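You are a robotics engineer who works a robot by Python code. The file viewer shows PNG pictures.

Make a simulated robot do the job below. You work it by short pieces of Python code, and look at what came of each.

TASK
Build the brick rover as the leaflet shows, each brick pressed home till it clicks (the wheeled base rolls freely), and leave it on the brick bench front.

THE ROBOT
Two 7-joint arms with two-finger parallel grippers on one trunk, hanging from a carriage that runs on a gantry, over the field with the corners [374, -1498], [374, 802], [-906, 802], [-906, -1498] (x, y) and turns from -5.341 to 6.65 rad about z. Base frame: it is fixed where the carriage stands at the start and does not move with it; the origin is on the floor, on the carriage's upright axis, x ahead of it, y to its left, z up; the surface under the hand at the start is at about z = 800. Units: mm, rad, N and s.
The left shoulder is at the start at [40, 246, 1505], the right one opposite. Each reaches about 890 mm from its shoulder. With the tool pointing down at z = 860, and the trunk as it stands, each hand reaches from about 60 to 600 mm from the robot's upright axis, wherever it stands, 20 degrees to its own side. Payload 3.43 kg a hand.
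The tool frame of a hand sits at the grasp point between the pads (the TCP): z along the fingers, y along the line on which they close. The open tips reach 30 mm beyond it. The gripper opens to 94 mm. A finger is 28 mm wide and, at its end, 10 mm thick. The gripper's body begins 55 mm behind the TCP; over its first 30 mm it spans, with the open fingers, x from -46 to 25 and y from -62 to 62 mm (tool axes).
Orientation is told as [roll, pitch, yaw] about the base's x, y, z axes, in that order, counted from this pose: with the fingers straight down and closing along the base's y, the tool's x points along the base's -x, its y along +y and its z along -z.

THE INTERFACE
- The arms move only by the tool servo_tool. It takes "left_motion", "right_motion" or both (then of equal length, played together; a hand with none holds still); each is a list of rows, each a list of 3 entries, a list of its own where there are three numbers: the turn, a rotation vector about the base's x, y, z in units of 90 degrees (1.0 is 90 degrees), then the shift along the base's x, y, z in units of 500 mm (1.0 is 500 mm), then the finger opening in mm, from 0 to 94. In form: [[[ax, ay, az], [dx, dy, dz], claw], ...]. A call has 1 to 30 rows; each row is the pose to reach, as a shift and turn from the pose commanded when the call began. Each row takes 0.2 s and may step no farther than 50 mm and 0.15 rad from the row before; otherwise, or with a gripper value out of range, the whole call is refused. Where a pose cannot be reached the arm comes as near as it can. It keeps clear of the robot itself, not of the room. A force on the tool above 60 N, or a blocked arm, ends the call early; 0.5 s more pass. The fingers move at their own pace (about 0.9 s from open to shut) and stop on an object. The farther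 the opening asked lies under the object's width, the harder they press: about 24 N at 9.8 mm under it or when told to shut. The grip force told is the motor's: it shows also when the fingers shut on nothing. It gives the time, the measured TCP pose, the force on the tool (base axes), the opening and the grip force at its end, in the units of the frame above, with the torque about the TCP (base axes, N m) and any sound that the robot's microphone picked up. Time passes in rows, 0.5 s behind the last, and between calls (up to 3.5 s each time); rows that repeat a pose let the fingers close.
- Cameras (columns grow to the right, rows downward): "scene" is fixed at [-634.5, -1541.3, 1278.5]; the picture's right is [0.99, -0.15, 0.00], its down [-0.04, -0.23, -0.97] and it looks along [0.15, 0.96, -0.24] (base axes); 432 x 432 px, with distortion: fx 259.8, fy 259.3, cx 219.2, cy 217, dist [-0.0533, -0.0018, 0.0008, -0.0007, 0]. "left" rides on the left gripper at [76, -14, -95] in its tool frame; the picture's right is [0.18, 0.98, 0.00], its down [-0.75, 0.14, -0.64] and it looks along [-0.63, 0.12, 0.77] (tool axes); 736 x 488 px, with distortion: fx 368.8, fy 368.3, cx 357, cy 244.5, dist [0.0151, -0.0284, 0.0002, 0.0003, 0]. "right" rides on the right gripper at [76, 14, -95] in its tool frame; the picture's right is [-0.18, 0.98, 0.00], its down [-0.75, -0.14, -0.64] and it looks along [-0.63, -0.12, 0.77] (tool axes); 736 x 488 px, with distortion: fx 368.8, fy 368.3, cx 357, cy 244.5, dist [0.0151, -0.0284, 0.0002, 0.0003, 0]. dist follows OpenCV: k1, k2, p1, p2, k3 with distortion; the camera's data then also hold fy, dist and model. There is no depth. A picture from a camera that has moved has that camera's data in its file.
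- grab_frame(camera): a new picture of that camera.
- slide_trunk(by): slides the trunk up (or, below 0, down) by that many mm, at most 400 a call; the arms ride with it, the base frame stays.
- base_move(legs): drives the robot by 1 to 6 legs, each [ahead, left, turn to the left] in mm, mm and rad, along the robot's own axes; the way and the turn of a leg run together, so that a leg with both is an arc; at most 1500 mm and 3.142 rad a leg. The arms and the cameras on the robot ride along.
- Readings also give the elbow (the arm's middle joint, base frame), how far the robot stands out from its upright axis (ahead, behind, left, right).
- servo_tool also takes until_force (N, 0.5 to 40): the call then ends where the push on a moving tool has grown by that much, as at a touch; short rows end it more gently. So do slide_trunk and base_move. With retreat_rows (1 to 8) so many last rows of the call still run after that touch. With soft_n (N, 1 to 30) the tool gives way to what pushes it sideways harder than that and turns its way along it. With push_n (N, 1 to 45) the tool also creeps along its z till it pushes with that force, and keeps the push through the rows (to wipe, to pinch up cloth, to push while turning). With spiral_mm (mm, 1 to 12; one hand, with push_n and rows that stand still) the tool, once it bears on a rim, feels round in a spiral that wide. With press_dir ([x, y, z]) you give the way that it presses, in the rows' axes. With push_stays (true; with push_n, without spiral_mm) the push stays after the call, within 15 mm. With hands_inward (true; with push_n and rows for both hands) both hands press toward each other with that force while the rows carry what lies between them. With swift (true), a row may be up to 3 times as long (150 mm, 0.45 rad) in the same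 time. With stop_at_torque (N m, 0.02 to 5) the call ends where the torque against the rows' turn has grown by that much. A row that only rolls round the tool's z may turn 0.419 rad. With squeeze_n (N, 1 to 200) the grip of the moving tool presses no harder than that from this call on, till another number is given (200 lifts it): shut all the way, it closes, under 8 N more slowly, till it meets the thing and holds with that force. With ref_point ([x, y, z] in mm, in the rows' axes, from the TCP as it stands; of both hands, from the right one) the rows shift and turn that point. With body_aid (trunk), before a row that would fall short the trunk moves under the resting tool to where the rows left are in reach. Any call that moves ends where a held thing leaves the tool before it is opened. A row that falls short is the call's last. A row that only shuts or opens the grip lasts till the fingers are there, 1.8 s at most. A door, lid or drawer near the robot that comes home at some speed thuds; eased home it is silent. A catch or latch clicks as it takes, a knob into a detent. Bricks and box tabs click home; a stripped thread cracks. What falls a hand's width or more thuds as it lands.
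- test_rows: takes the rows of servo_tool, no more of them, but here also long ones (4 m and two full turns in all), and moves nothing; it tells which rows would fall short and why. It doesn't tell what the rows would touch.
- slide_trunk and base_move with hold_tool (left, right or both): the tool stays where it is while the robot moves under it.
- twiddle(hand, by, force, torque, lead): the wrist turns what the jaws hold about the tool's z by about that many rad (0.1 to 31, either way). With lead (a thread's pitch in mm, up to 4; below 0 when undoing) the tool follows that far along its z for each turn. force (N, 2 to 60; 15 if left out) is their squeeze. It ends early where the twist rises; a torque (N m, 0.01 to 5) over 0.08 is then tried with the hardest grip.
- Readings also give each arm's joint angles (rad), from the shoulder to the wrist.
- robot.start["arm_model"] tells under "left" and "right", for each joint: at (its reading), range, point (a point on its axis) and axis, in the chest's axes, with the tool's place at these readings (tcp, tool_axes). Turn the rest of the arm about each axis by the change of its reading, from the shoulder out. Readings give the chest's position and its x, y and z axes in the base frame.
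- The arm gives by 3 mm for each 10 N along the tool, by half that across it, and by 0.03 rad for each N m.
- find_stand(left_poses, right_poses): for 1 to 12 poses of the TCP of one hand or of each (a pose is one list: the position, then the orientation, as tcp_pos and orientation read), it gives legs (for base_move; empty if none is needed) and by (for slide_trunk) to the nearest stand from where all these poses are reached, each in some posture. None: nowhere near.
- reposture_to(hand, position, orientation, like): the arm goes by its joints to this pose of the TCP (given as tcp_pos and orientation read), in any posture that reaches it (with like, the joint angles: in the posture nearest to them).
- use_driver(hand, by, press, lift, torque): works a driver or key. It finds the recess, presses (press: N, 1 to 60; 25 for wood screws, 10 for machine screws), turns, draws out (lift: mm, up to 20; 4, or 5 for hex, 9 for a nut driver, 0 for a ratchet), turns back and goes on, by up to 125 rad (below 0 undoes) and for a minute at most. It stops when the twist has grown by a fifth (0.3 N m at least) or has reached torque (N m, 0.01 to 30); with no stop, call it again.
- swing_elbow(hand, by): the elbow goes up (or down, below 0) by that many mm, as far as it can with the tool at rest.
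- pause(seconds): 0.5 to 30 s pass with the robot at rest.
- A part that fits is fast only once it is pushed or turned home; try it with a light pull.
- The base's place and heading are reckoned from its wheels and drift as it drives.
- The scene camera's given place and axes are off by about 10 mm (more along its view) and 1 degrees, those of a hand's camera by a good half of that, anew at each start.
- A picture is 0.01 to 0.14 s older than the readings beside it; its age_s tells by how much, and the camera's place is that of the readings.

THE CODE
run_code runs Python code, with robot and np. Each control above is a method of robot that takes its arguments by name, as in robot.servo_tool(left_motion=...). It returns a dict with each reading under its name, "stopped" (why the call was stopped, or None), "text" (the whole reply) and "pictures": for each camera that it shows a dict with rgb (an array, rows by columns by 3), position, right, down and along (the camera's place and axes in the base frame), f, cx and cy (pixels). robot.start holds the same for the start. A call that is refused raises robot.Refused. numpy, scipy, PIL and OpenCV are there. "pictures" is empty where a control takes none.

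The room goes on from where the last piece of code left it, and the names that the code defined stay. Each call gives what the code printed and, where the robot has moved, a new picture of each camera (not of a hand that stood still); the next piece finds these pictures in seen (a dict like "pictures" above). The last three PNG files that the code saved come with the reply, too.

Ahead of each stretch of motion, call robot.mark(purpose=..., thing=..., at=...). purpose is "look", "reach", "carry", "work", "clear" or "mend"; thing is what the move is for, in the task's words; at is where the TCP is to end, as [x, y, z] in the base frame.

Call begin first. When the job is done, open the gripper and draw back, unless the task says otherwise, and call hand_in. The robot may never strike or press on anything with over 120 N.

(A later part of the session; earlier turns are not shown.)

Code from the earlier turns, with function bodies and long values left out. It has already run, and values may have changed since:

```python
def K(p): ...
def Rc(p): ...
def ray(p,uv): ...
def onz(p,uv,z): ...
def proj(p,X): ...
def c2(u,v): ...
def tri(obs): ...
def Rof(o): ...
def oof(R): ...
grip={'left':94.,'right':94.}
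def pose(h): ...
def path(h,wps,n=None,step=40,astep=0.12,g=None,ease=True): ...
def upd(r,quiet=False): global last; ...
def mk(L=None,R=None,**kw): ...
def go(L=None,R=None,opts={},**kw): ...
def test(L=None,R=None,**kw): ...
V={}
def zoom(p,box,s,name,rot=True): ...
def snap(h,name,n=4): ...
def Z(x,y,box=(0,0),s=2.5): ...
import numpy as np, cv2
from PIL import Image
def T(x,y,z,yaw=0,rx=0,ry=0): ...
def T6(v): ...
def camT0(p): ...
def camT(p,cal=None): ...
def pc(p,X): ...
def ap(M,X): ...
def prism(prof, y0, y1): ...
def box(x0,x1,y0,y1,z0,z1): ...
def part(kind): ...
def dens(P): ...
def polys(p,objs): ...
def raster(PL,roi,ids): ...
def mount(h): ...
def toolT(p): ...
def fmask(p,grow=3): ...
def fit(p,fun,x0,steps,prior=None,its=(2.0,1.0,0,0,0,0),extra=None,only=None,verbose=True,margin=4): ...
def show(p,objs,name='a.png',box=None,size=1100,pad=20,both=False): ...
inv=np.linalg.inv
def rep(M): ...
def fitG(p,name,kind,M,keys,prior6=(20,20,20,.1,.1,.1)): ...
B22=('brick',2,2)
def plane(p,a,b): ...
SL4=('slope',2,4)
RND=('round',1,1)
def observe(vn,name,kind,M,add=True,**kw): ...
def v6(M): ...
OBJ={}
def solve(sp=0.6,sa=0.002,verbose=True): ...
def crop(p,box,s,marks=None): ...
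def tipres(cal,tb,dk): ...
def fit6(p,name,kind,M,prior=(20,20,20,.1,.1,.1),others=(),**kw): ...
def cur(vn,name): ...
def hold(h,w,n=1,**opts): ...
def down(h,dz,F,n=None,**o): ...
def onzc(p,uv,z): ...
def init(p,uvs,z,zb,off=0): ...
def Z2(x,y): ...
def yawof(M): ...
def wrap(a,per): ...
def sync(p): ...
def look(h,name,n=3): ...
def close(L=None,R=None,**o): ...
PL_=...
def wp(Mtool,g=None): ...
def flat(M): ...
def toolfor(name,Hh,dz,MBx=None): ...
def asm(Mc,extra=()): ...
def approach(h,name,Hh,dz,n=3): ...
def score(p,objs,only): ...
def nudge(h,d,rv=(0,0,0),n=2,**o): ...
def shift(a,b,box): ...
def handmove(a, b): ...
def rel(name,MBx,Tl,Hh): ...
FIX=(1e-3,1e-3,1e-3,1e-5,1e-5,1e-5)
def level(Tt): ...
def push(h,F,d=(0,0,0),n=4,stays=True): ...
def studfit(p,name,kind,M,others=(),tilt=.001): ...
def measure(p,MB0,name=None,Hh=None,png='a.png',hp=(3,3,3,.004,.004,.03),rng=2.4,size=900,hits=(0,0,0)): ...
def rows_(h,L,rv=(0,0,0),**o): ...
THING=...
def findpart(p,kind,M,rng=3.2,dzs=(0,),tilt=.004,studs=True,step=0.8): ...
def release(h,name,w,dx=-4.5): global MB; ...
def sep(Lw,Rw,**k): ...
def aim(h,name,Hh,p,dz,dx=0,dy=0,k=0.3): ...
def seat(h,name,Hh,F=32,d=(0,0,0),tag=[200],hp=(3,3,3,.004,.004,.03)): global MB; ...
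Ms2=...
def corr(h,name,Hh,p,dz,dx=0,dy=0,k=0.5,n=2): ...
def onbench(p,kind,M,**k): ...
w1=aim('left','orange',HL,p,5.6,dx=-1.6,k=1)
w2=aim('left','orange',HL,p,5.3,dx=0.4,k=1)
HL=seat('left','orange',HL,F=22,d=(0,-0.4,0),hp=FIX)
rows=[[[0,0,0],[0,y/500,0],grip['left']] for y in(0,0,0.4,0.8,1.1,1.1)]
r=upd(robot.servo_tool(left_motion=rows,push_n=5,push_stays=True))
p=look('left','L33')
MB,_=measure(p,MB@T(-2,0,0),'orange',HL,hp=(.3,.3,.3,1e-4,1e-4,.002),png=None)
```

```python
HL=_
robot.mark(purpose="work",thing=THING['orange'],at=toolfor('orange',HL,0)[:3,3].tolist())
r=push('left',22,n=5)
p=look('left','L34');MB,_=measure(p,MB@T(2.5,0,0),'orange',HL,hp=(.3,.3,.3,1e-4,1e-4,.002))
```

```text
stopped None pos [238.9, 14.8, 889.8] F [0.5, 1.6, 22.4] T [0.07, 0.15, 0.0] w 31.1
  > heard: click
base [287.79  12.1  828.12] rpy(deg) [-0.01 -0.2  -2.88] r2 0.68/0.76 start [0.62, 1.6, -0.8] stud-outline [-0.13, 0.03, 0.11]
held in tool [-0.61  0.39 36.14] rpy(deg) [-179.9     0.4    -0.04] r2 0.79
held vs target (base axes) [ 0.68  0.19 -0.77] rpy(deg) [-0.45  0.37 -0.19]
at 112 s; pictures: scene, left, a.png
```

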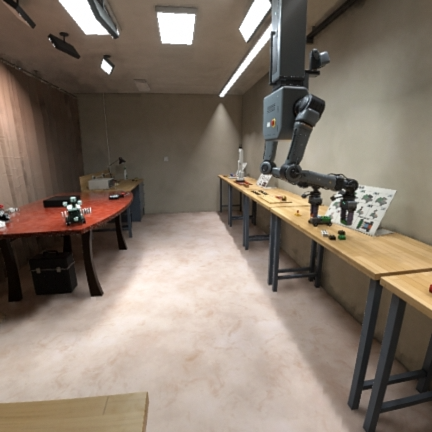

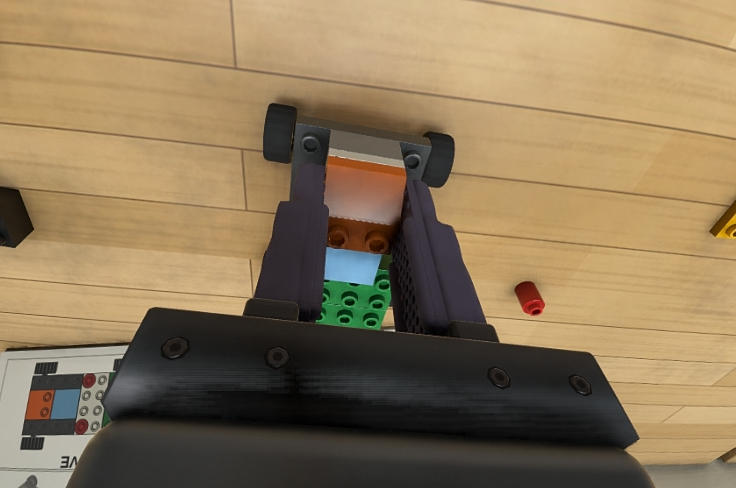

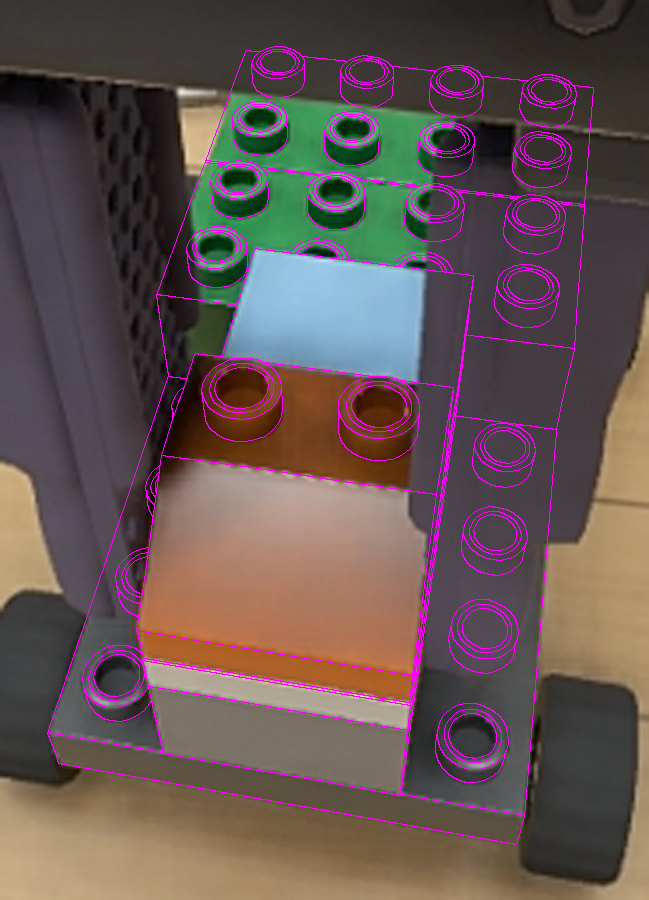

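```python
release('left','orange',43,dx=-3)
q=look('right','R26')
Mf,Ms_=onbench(V['R24'],SL4,Ms2,rng=0.8);HR=inv(toolT(V['R24']))@Ms_
print('moved in grip',shift(V['R24']['rgb'],q['rgb'],(290,160,450,205)))
solve(verbose=False);r2_=OBJ['red2'];print(rep(r2_))
P0=pose('left');Q0=pose('right')
Tt=toolfor('gslope',HR,12)
Lw=[(P0[0]+[0,0,32],P0[1],44),((262,200,915),(0,0,0),38),((r2_[0,3],r2_[1,3]-10,885),(0,0,0),32),((r2_[0,3],r2_[1,3],866),(0,0,0),32)]
Rw=[((303,-235,916),(0,0,-0.1)),((325,-70,916),(0,0,-0.06)),(Tt[:3,3]+[0,-10,10],wp(Tt)[1]),wp(Tt)]
if sep(Lw,Rw,step=30):
    robot.mark(purpose="carry",thing=THING['gslope'],at=Tt[:3,3].tolist())
    r=go(Lw,Rw,step=30)
    if not r['stopped']:
        p=look('left','L35');q=look('right','R27')
        MB,HR2=measure(q,MB,'gslope',HR,hp=(1,1,1,3e-4,3e-4,.01))
        Mr2=findpart(p,RND,r2_,rng=4,tilt=3e-4);print(rep(inv(toolT(p))@Mr2));show(p,[('g',RND,inv(camT(p))@Mr2)],'b.png',size=500)
```

```text
stopped None pos [236.7, 15.4, 890.1] F [0.5, 0.1, 2.6] T [-0.09, 0.07, -0.06] w 31.1
t 114.2 stopped None
  left [237.3, 16.5, 889.3] [0.003, -0.003, -0.06] F [-0.4, 0.1, 0.0] T [-0.02, 0.02, -0.02] w 43.0 0.1
  right [298.6, -248.0, 913.0] [0.0, 0.003, -0.097] F [-0.4, -0.3, 0.2] T [0.0, 0.0, -0.04] w 62.7 23.9
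  > left joints allow a turn about the tool's z of: [6.283, -1.571]
base [284.92  14.64 828.78] rpy(deg) [ 0.15  0.09 -2.97] r2 0.71/0.83 start [0.67, 0.8, 2.4] stud-outline [-0.34, 0.03, 0.3]
found [ 286.24 -508.87  795.41] rpy(deg) [ -0.    -0.03 -23.01] start [0.72, 0.0, 0.0, 0.0] r2 0.78/0.78 stud-outline [0.0, 0.0, 0.0]
 outline [-0.68 -0.35 37.78] rpy(deg) [179.88  -0.51 179.52] 
 studs   [-0.67 -0.33 37.7 ] rpy(deg) [179.88  -0.51 179.59]
moved in grip (array([ 0.2, -1.3], dtype=float32), 0.867)
[295.02 372.32 795.96] rpy(deg) [ 0.    0.   -0.18]
gap 246 rows 18 every row is in reach
t 118.3 stopped None
  left [295.8, 371.3, 865.0] [-0.003, 0.003, 0.003] F [0.2, 0.2, -0.2] T [-0.01, -0.01, -0.03] w 33.0 0.0
  right [332.7, 11.0, 898.3] [-0.002, -0.008, -0.057] F [-0.4, -0.3, -0.9] T [0.01, -0.02, 0.0] w 62.7 23.7
  > left joints allow a turn about the tool's z of: [4.712, -1.047]
  > right joints allow a turn about the tool's z of: [0.698, -6.283]
base [283.16  13.68 828.52] rpy(deg) [-0.04  0.1  -3.23] r2 0.79/0.77 start [0.73, -1.6, -0.8] stud-outline [0.01, 0.02, 0.17]
held in tool [-0.53 -0.35 37.52] rpy(deg) [179.88  -0.51 179.74] r2 0.82
held vs target (base axes) [ 1.06 -0.29 12.91] rpy(deg) [-0.27  0.03  0.07]
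found [296.53 372.55 795.31] rpy(deg) [ 0.    0.   -0.18] start [0.54, 1.6, -0.0, 0.0] r2 0.74/0.74 stud-outline [0.0, 0.0, 0.0]
[-2.14  0.21 70.81] rpy(deg) [-179.94    0.12 -179.6 ]
at 118 s; pictures: scene, right, left, a.png, b.png
```

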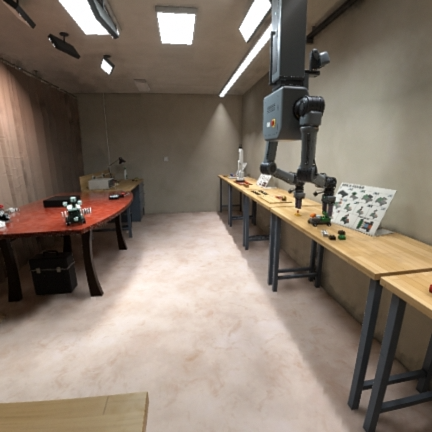

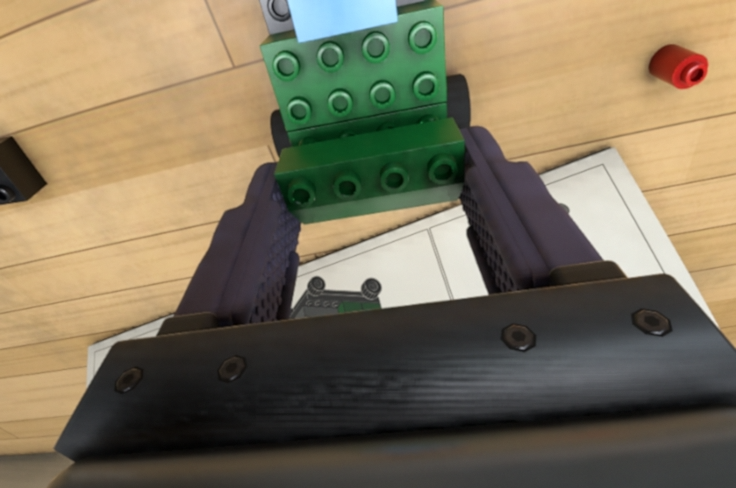

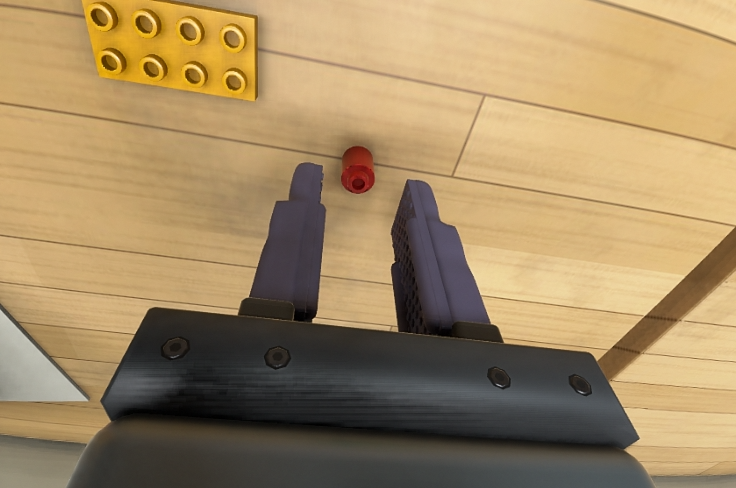

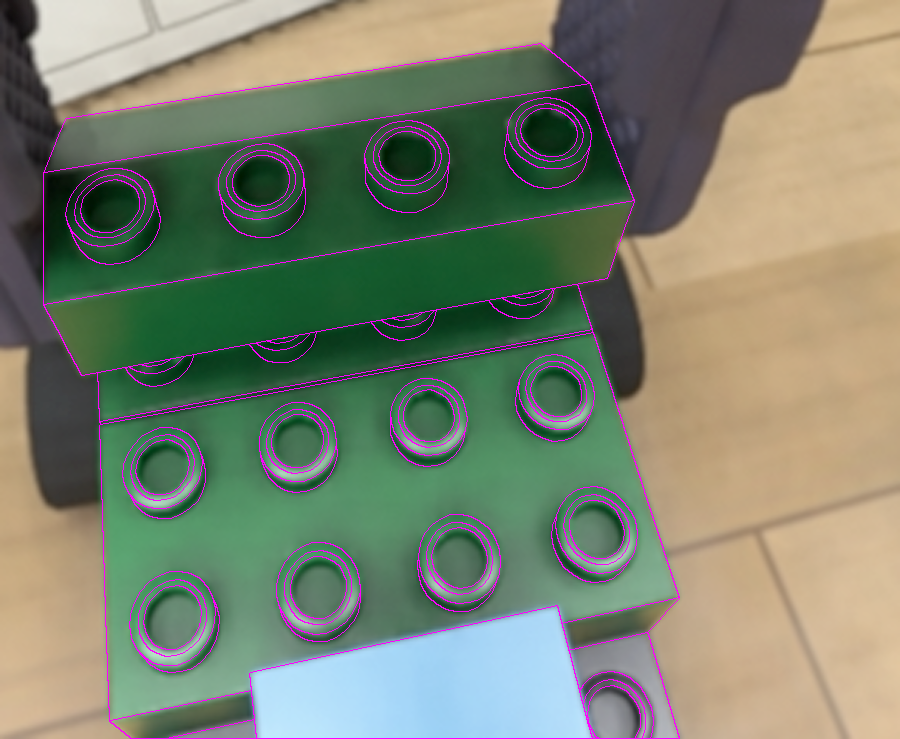

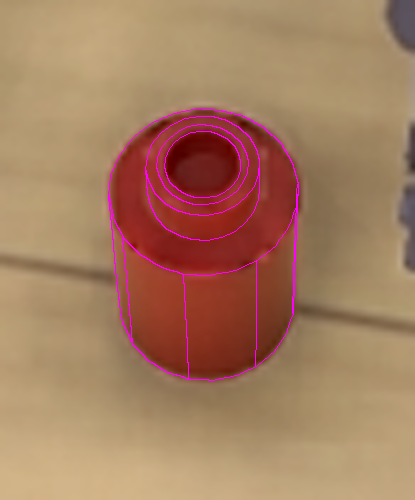

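```python
HR=HR2
corr('right','gslope',HR,q,5.5,dx=0.1,k=0.5,n=4)
q=look('right','R28');MB,HR2=measure(q,MB,'gslope',HR,hp=(.5,.5,.5,3e-4,3e-4,.01),png=None)
```

```text
None [0.0, -0.4, 0.7]
base [284.94  13.66 827.94] rpy(deg) [ 0.05  0.13 -3.15] r2 0.80/0.78 start [0.74, 1.6, 0.0] stud-outline [0.01, 0.05, 0.11]
held in tool [-0.57 -0.35 37.61] rpy(deg) [179.88  -0.51 179.74] r2 0.81
held vs target (base axes) [0.36 0.47 6.02] rpy(deg) [-0.26 -0.02  0.06]
at 119 s; pictures: scene, right
```

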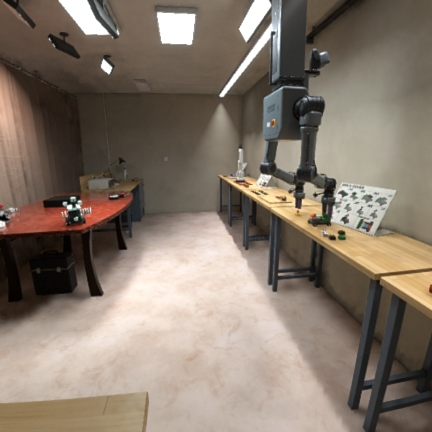

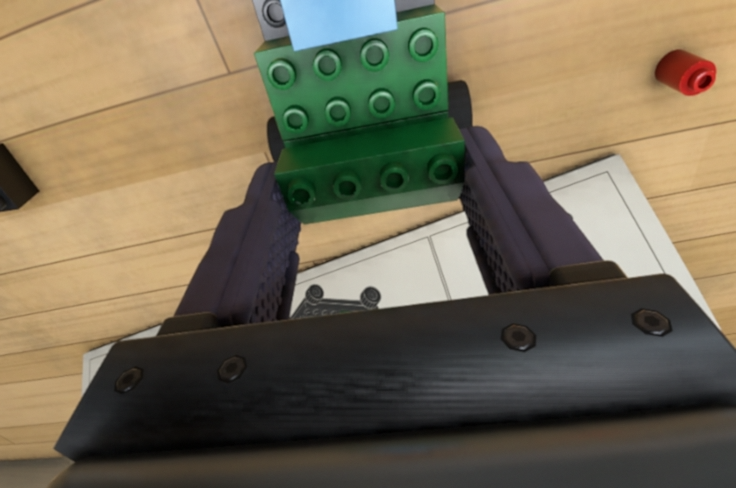

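```python
def seat(h,name,Hh,F=32,d=(0,0,0),tag=[300],hp=(.5,.5,.5,3e-4,3e-4,.01),F0=6,light=True):
    global MB
    robot.mark(purpose="work",thing=THING[name],at=toolfor(name,Hh,0)[:3,3].tolist())
    r=push(h,F0,d)
    tag[0]+=1;p=look(h,'S%d'%tag[0]);MB,Hh=measure(p,MB,name,Hh,png='a.png',rng=2.4,hp=hp)
    E=rel(name,MB,toolT(p),Hh)
    if 'click' in r['text']: print('CLICKED at the light push');return Hh
    if E[2,3]<3.95 and abs(E[1,3])<0.33 and abs(E[0,3]+0.5*(E[2,3]-3.35))<0.5:
        r=push(h,F,n=5,stays=True)
        tag[0]+=1;p=look(h,'S%d'%tag[0]);MB,Hh=measure(p,MB@T(F*0.11,0,0),name,Hh,rng=2.4,hits=(1,0,0),hp=(2,2,2)+tuple(hp[3:]))
    else: print('NOT ENTERED')
    return Hh
HR=seat('right','gslope',HR2,F=32,d=(-0.3,-0.5,0),F0=7)
```

```text
stopped None pos [333.3, 10.5, 887.6] F [-1.3, -2.1, 8.3] T [0.0, 0.01, 0.02] w 62.7
base [284.69  12.77 827.29] rpy(deg) [ 0.05 -0.03 -3.1 ] r2 0.81/0.78 start [0.65, 0.0, -0.8] stud-outline [0.04, 0.02, 0.06]
held in tool [-0.54 -0.35 37.54] rpy(deg) [179.88  -0.51 179.71] r2 0.85
held vs target (base axes) [ 0.34 -0.07  3.31] rpy(deg) [-0.26  0.06 -0.01]
stopped None pos [336.5, 10.7, 882.4] F [-0.4, -5.3, 27.2] T [-0.22, 0.02, 0.05] w 63.3
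  > heard: click
base [290.28  14.42 827.4 ] rpy(deg) [-0.07  0.04 -3.11] r2 0.82/0.79 start [0.56, 2.4, 2.4] stud-outline [0.08, 0.02, -0.08]
held in tool [ 1.5  -0.27 34.21] rpy(deg) [179.88  -0.51 179.92] r2 0.33
held vs target (base axes) [-1.78  0.01  0.37] rpy(deg) [-0.22 -0.29 -0.08]
at 122 s; pictures: scene, right, a.png
```

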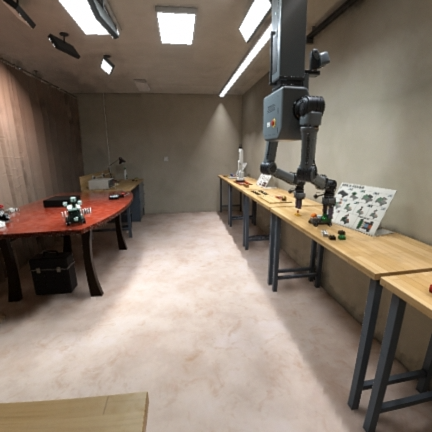

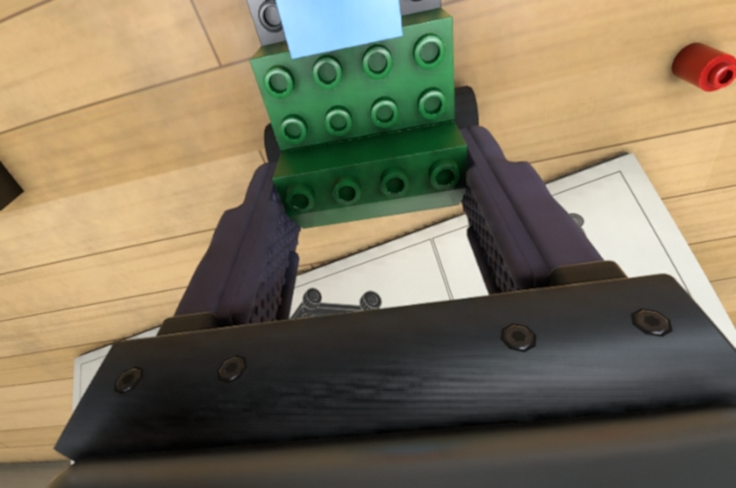

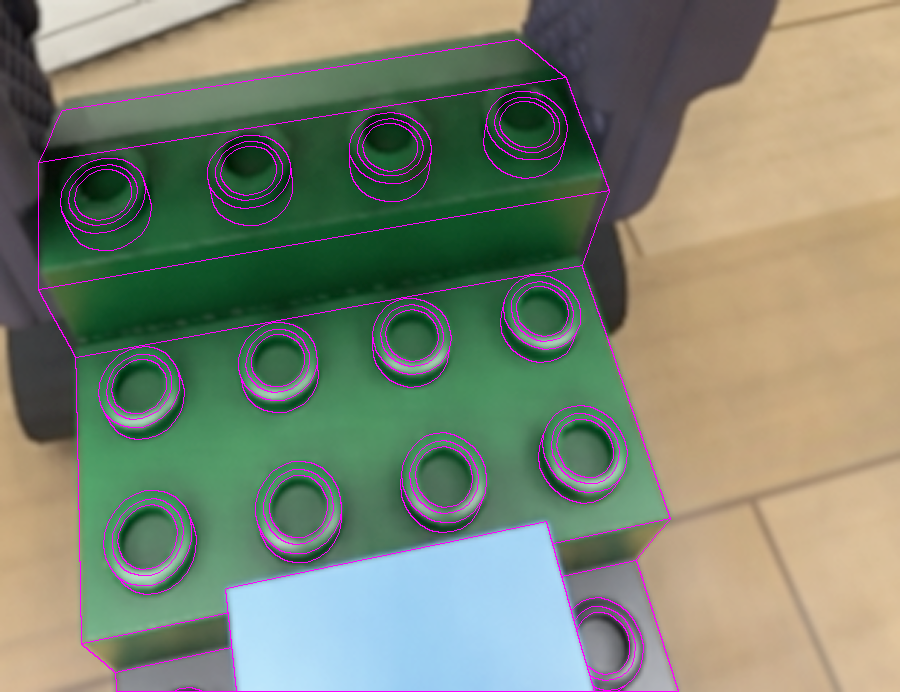

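```python
q=V['S302'];MB,_=measure(q,MB,'gslope',inv(toolT(q))@MB@PL_['gslope'][1],rng=0,png=None,hp=(1,1,1,3e-4,3e-4,.01))
release('right','gslope',75,dx=-4.5)
for k,uv in(('R21',[(57,287),(78,283),(95,298),(73,303)]),):
    X=onzc(V[k],uv,819.4);print(X)
Image.fromarray(np.concatenate([crop(V['R21'],(30,235,140,325),7),crop(V['R26'],(405,55,515,145),7)],1)).save('a.png')
Image.fromarray(crop(V['R1'],(350,0,610,70),6)).save('b.png')
```

```text
base [290.28  14.43 827.44] rpy(deg) [-0.05 -0.01 -3.12] r2 0.82/0.79 start [0.8, 0.0, 0.0] stud-outline [0.03, 0.03, 0.06]
held in tool [-0.47 -0.27 34.41] rpy(deg) [-179.9    -0.8   179.56] r2 0.83
held vs target (base axes) [0.21 0.01 0.1 ] rpy(deg) [-0.01  0.06  0.28]
stopped None pos [332.2, 11.4, 881.8] F [0.2, 0.3, 3.0] T [-0.11, -0.04, 0.01] w 63.1
t 124.0 stopped None
  left [294.7, 371.7, 864.8] [-0.003, 0.003, 0.003] F [0.9, 0.4, 0.2] T [0.03, 0.0, -0.04] w 33.0 0.1
  right [332.0, 11.8, 880.6] [-0.001, -0.008, -0.057] F [-1.0, 0.5, 0.6] T [-0.01, -0.01, 0.0] w 74.8 0.0
  > right joints allow a turn about the tool's z of: [0.524, -6.283]
base [284.6   13.1  828.32] rpy(deg) [-0.03  0.05 -3.23] r2 0.77/0.79 start [0.73, -0.8, -1.6] stud-outline [-0.06, 0.0, -0.04]
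[[ 303.1 -208.8  819.4]
 [ 303.3 -192.3  819.4]
 [ 318.5 -191.3  819.4]
 [ 319.1 -209.7  819.4]]
at 124 s; pictures: scene, right, a.png, b.png
```

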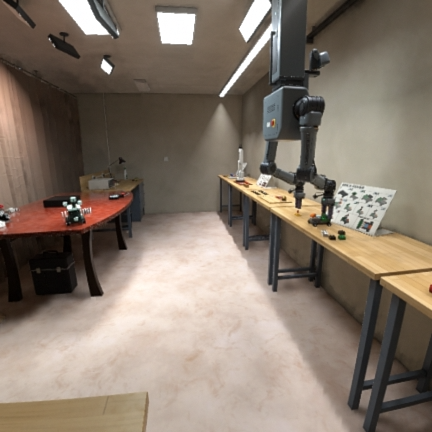

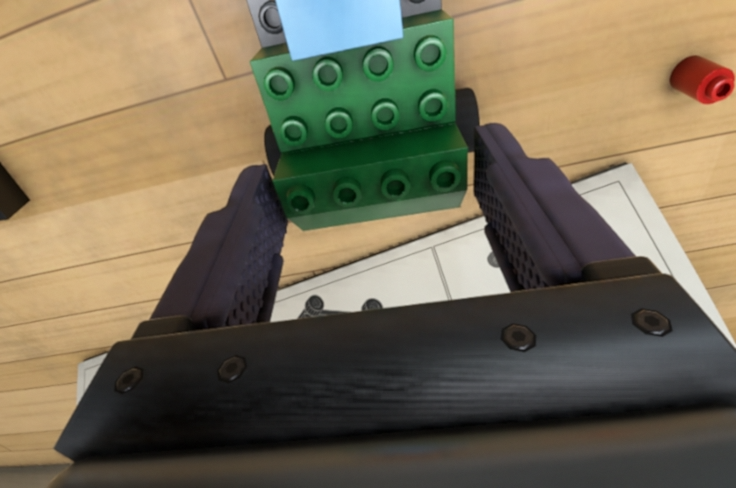

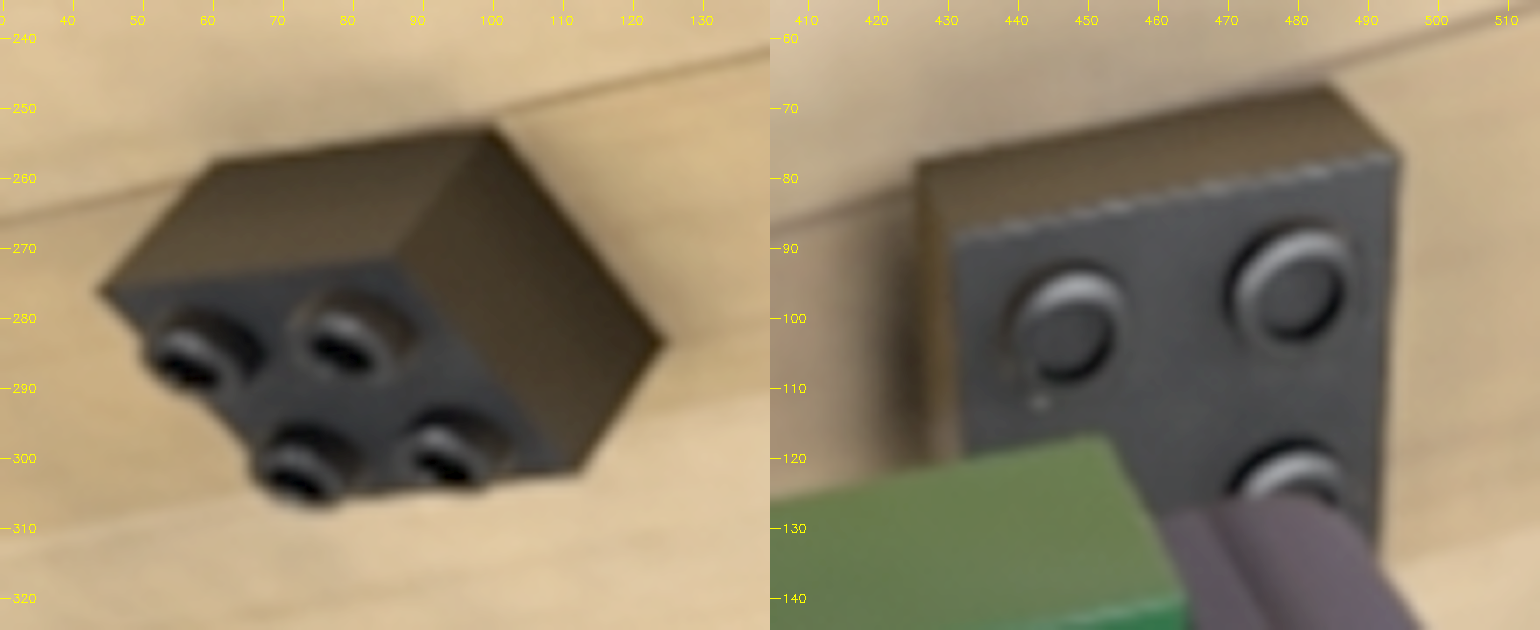

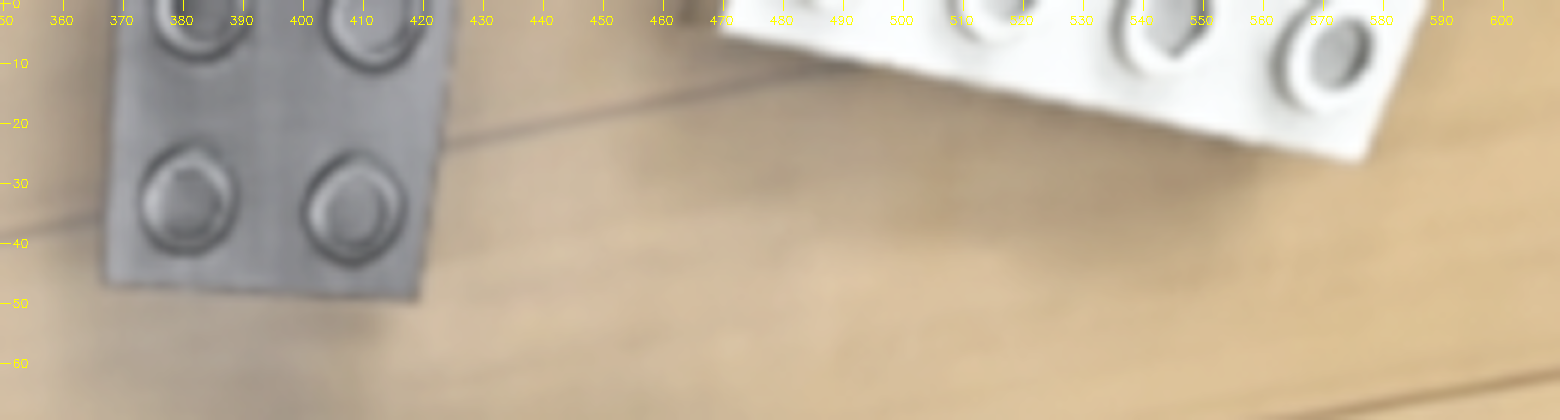

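```python
Mk=findpart(V['R21'],B22,T(311,-200.5,796,np.radians(-2)),rng=2.4,tilt=1e-3,studs=False);yk=yawof(Mk)
Q0=pose('right')
Rw=[(Q0[0]+[0,0,36],Q0[1],75),((320,-110,915),(0,0,-0.05),55),((Mk[0,3],Mk[1,3]+5,888),(0,0,yk),46),((Mk[0,3],Mk[1,3],866),(0,0,yk),46)]
test(None,Rw,step=28)
robot.mark(purpose="reach",thing=THING['bk1'],at=[Mk[0,3],Mk[1,3],836])
r=go(None,Rw,step=28)
if not r['stopped']:
    q=look('right','R29');Mf,Mk=onbench(q,B22,Mk);show(q,[('g',B22,inv(camT(q))@Mk)],'b.png',size=600)
```

```text
found [ 314.03 -205.58  793.4 ] rpy(deg) [-0.04 -0.01 -5.32] start [0.75, 1.6, -1.6, 0.0] r2 0.93/0.93 stud-outline [0.0, 0.0, 0.0]
every row is in reach
t 127.0 stopped None
  left [294.7, 371.8, 864.8] [-0.001, 0.003, 0.003] F [-0.2, -0.6, -0.3] T [-0.02, 0.0, -0.04] w 33.0 0.1
  right [313.7, -207.0, 868.8] [0.011, -0.001, -0.093] F [-0.3, -0.3, 0.5] T [-0.02, -0.01, 0.0] w 47.1 0.1
  > right joints allow a turn about the tool's z of: [1.047, -5.76]
found [ 310.93 -201.47  794.12] rpy(deg) [-0.    0.01 -5.69] start [0.48, -3.2, 3.2, 0.0] r2 0.84/0.84 stud-outline [0.0, 0.0, 0.0]
 outline [ 2.47  2.8  72.25] rpy(deg) [ 179.41   -0.14 -179.62] 
 studs   [ 3.19  2.83 70.7 ] rpy(deg) [ 179.41   -0.14 -179.64]
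at 127 s; pictures: scene, right, b.png
```

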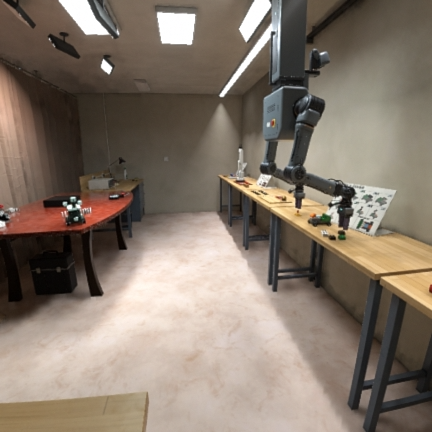

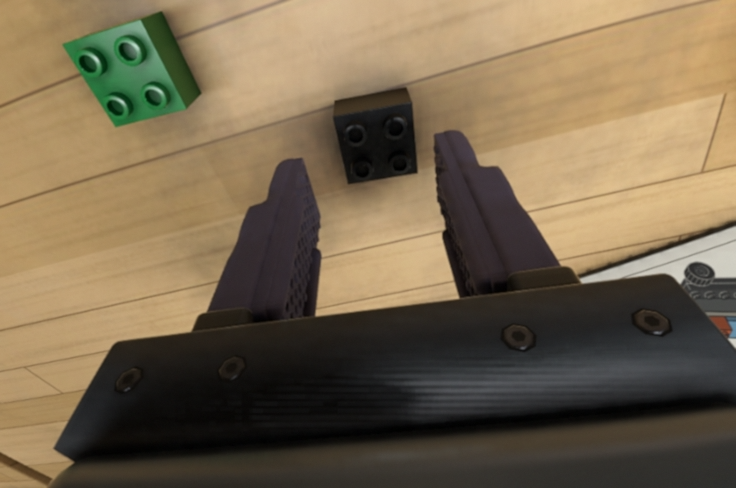

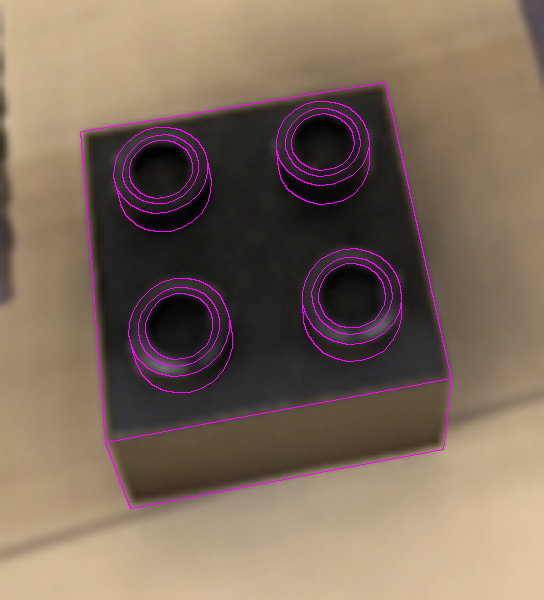

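```python
r=go(None,[((Mk[0,3]-0.7,Mk[1,3],795.9+41),(0,0,yawof(Mk)),41)],step=15)
r=close(R=10)
q=look('right','R30',6);Mf,Mk2=onbench(q,B22,Mk);HR=inv(toolT(q))@Mk2;show(q,[('g',B22,inv(camT(q))@Mk2)],'b.png',size=600)
Q0=pose('right')
Tt=toolfor('bk1',HR,29,MB@T(-3,0,0))
Rw=[(Q0[0]+[0,3,50],Q0[1]),((300,-90,925),(0,0,-0.07)),(Tt[:3,3]+[0,-12,6],wp(Tt)[1]),wp(Tt)]
print(wp(Tt));test(None,Rw,step=28)
```

```text
t 128.9 stopped None
  left [294.7, 371.8, 864.7] [-0.003, 0.003, 0.003] F [-0.5, -0.1, -0.1] T [0.01, -0.02, -0.01] w 33.0 0.1
  right [310.0, -203.0, 836.9] [-0.009, -0.001, -0.107] F [-0.3, -0.1, 0.5] T [0.03, 0.0, 0.02] w 40.3 0.1
  > right joints allow a turn about the tool's z of: [0.698, -5.76]
t 129.5 stopped None
  left [294.7, 371.8, 864.7] [-0.003, 0.003, 0.003] F [0.6, 0.2, -0.9] T [0.02, 0.0, 0.02] w 33.0 0.1
  right [310.1, -202.5, 836.9] [-0.009, -0.001, -0.107] F [-0.5, 0.3, -0.9] T [0.03, 0.0, 0.01] w 30.8 24.1
  > right joints allow a turn about the tool's z of: [0.698, -5.76]
found [ 312.21 -203.    794.06] rpy(deg) [ 0.    0.02 -5.49] start [0.56, 1.6, -1.6, 0.0] r2 0.82/0.82 stud-outline [0.0, 0.0, 0.0]
 outline [-1.   -0.26 42.11] rpy(deg) [-179.52   -0.11  179.49] 
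 studs   [-0.03 -0.14 40.69] rpy(deg) [-179.52   -0.11  179.52]
(array([297.5,  12.9, 917.2]), array([-0. , -0. , -0.1]))
every row is in reach
at 130 s; pictures: scene, right, b.png
```

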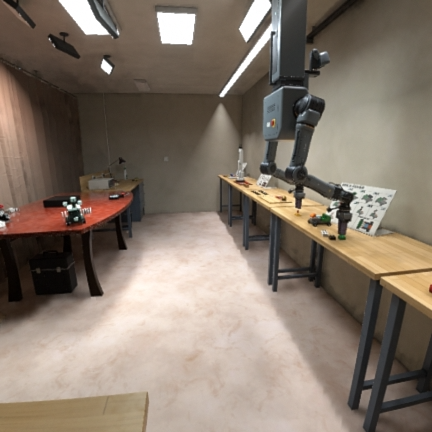

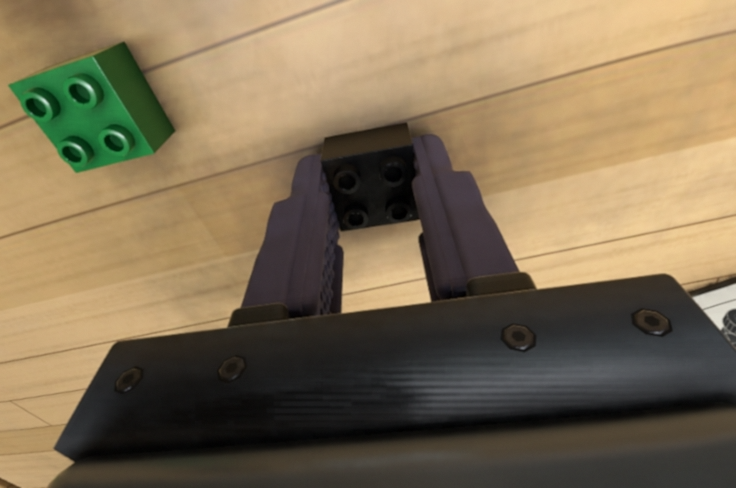

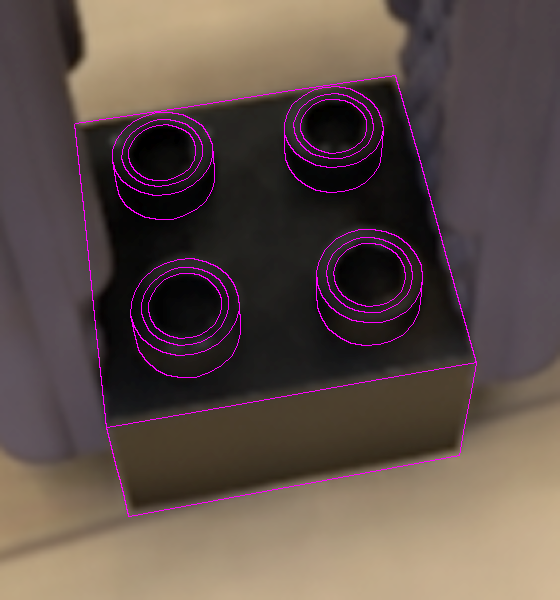

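```python
HR=T(-0.1,-0.2,40.8,np.radians(179.55),np.radians(-179.8),np.radians(-0.1))
Tt=toolfor('bk1',HR,27,MB@T(-3,0,0))
Rw=[(Q0[0]+[0,3,50],Q0[1]),((300,-90,924),(0,0,-0.07)),(Tt[:3,3]+[0,-12,7],wp(Tt)[1]),wp(Tt)]
robot.mark(purpose="carry",thing=THING['bk1'],at=Tt[:3,3].tolist())
r=go(None,Rw,step=28)
if not r['stopped']:
    q=look('right','R31',6);MB,HR2=measure(q,MB,'bk1',HR,hp=(.3,.3,.3,3e-4,3e-4,.01))
```

```text
t 132.6 stopped None
  left [294.8, 371.7, 864.8] [-0.003, 0.003, 0.003] F [-0.7, 0.3, 0.1] T [0.03, 0.01, 0.0] w 33.0 0.0
  right [297.9, 13.3, 915.5] [0.004, 0.001, -0.065] F [-0.2, -0.4, 0.3] T [0.0, 0.02, 0.01] w 30.8 24.3
  > right joints allow a turn about the tool's z of: [1.222, -6.283]
base [283.93  13.74 828.11] rpy(deg) [-0.05  0.15 -3.35] r2 0.70/0.75 start [0.63, -0.8, 0.8] stud-outline [0.12, 0.04, -0.5]
held in tool [-0.29 -0.25 41.13] rpy(deg) [-179.8    -0.1   179.58] r2 0.77
held vs target (base axes) [-2.92  0.65 27.68] rpy(deg) [ 0.42 -0.07 -0.02]
at 133 s; pictures: scene, right, a.png
```

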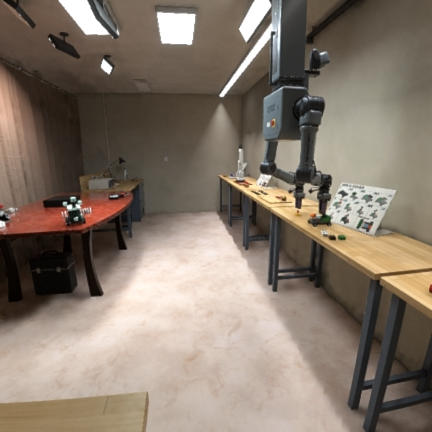

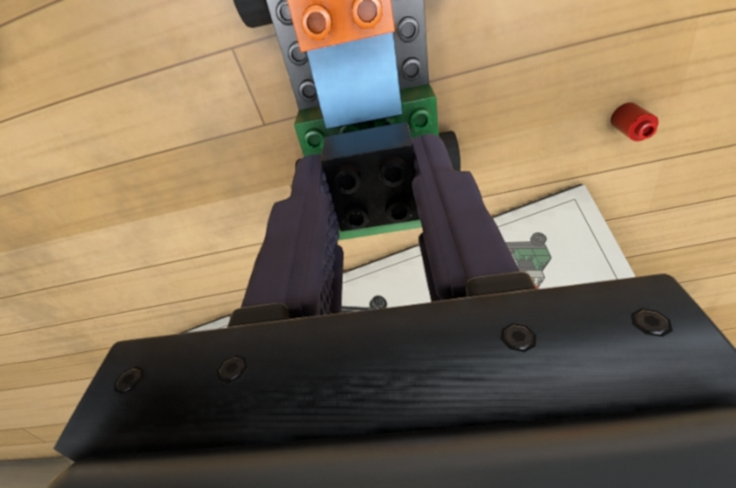

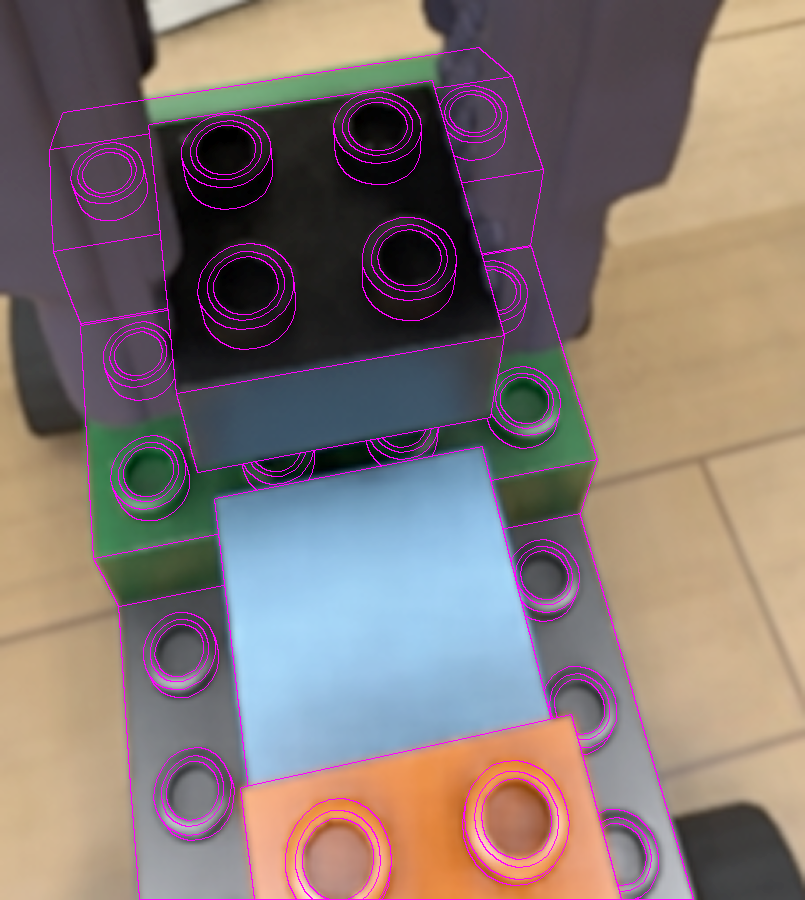

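```python
def multi(h,ws,ns,**o):
    rows=[];prev=[np.zeros(3),np.zeros(3)]
    for w,n in zip(ws,ns):
        e=path(h,[w],n=1)[0]
        for i in range(n):
            t=(i+1)/n;rows.append([(prev[0]*(1-t)+np.array(e[0])*t).tolist(),(prev[1]*(1-t)+np.array(e[1])*t).tolist(),grip[h]])
        prev=[np.array(e[0]),np.array(e[1])]
    r=upd(robot.servo_tool(**{h+'_motion':rows},**o),True);print(r['stopped'],r[h+'_wrist_force']);return r
HR=HR@T6(0.5*v6(inv(HR)@HR2))
r=multi('right',[aim('right','bk1',HR,q,16.2,dx=-2.5,k=.7),aim('right','bk1',HR,q,15.6,dx=0.7,k=.7)],[3,3])
q=look('right','R32',6);MB,HR2=measure(q,MB,'bk1',HR,hp=(.2,.2,.2,3e-4,3e-4,.01),png=None)
```

```text
None [0.1, 0.2, 1.0]
base [285.62  15.07 828.66] rpy(deg) [ 0.04  0.14 -3.34] r2 0.71/0.78 start [0.55, 1.6, 1.6] stud-outline [0.04, 0.01, -0.26]
held in tool [-0.18 -0.25 40.94] rpy(deg) [-179.8    -0.1   179.75] r2 0.69
held vs target (base axes) [ 0.01 -0.21 15.24] rpy(deg) [ 0.   -0.01 -0.19]
at 134 s; pictures: scene, right
```

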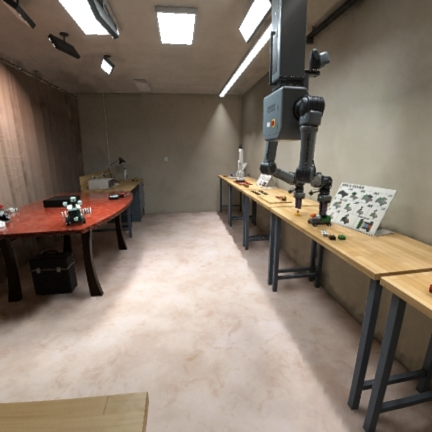

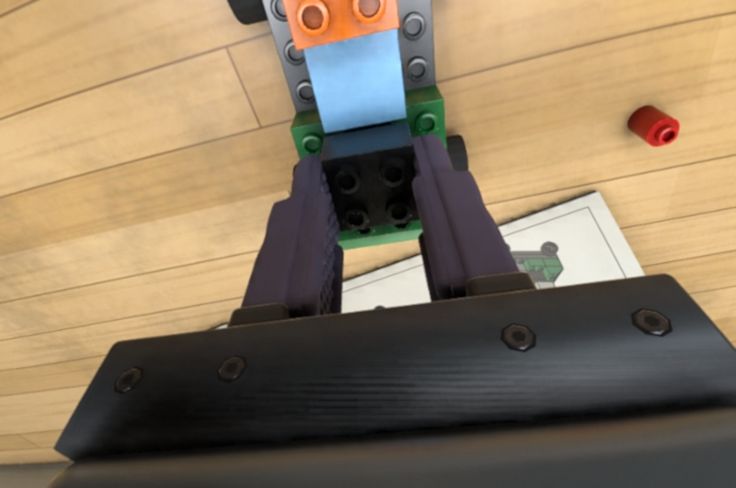

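```python
r=rows_('right',[(0.5,0.1,-1.5),(0.7,0.1,-3.5),(0.7,0.1,-6),(0.7,0.1,-8),(0.7,0.1,-9.8)],until_force=4)
q=look('right','R33',6);MB,HR2=measure(q,MB,'bk1',HR,hp=(.2,.2,.2,3e-4,3e-4,.01),png=None)
```

```text
None [301.3, 12.5, 894.1] [-0.1, -0.4, -0.2]
base [285.45  13.26 828.2 ] rpy(deg) [-0.12  0.11 -3.22] r2 0.70/0.79 start [0.64, 0.0, -1.6] stud-outline [0.08, 0.02, -0.21]
held in tool [-0.14 -0.25 40.88] rpy(deg) [-179.8    -0.1   179.74] r2 0.69
held vs target (base axes) [-0.49 -0.56  5.18] rpy(deg) [ 0.01  0.03 -0.18]
at 135 s; pictures: scene, right
```

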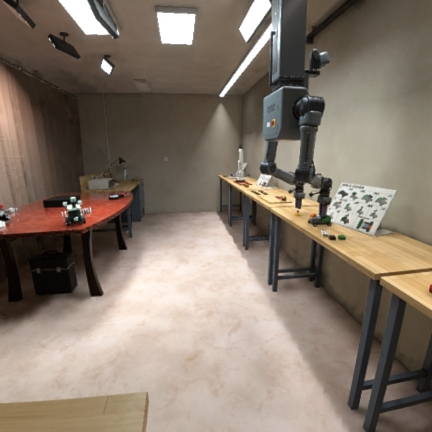

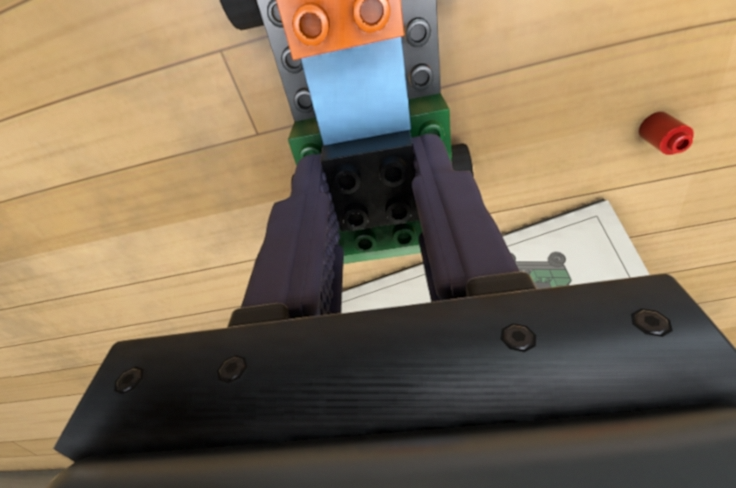

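```python
HR=seat('right','bk1',HR,F=22,d=(0.4,0.45,0),F0=5,hp=(.2,.2,.2,3e-4,3e-4,.01))
```

```text
stopped None pos [303.6, 12.4, 891.3] F [0.6, -1.1, 6.3] T [-0.04, -0.01, 0.05] w 30.8
base [286.56  14.24 827.39] rpy(deg) [-0.04  0.17 -3.11] r2 0.71/0.81 start [0.56, 0.8, 0.8] stud-outline [0.12, 0.01, -0.2]
held in tool [-0.17 -0.25 40.89] rpy(deg) [-179.8    -0.1   179.69] r2 0.68
held vs target (base axes) [-0.3   0.01  3.46] rpy(deg) [ 0.04 -0.1  -0.1 ]
stopped None pos [306.9, 12.6, 889.4] F [0.0, -5.8, 23.1] T [-0.17, 0.07, 0.08] w 30.8
  > heard: click
base [288.57  13.64 827.1 ] rpy(deg) [ 0.05  0.13 -3.25] r2 0.71/0.81 start [0.47, 0.0, -0.8] stud-outline [0.08, 0.02, -0.12]
held in tool [-0.11 -0.28 40.77] rpy(deg) [-179.8    -0.1   179.63] r2 0.68
held vs target (base axes) [-0.19  0.02  0.2 ] rpy(deg) [-0.07 -0.16 -0.12]
at 138 s; pictures: scene, right, a.png
```

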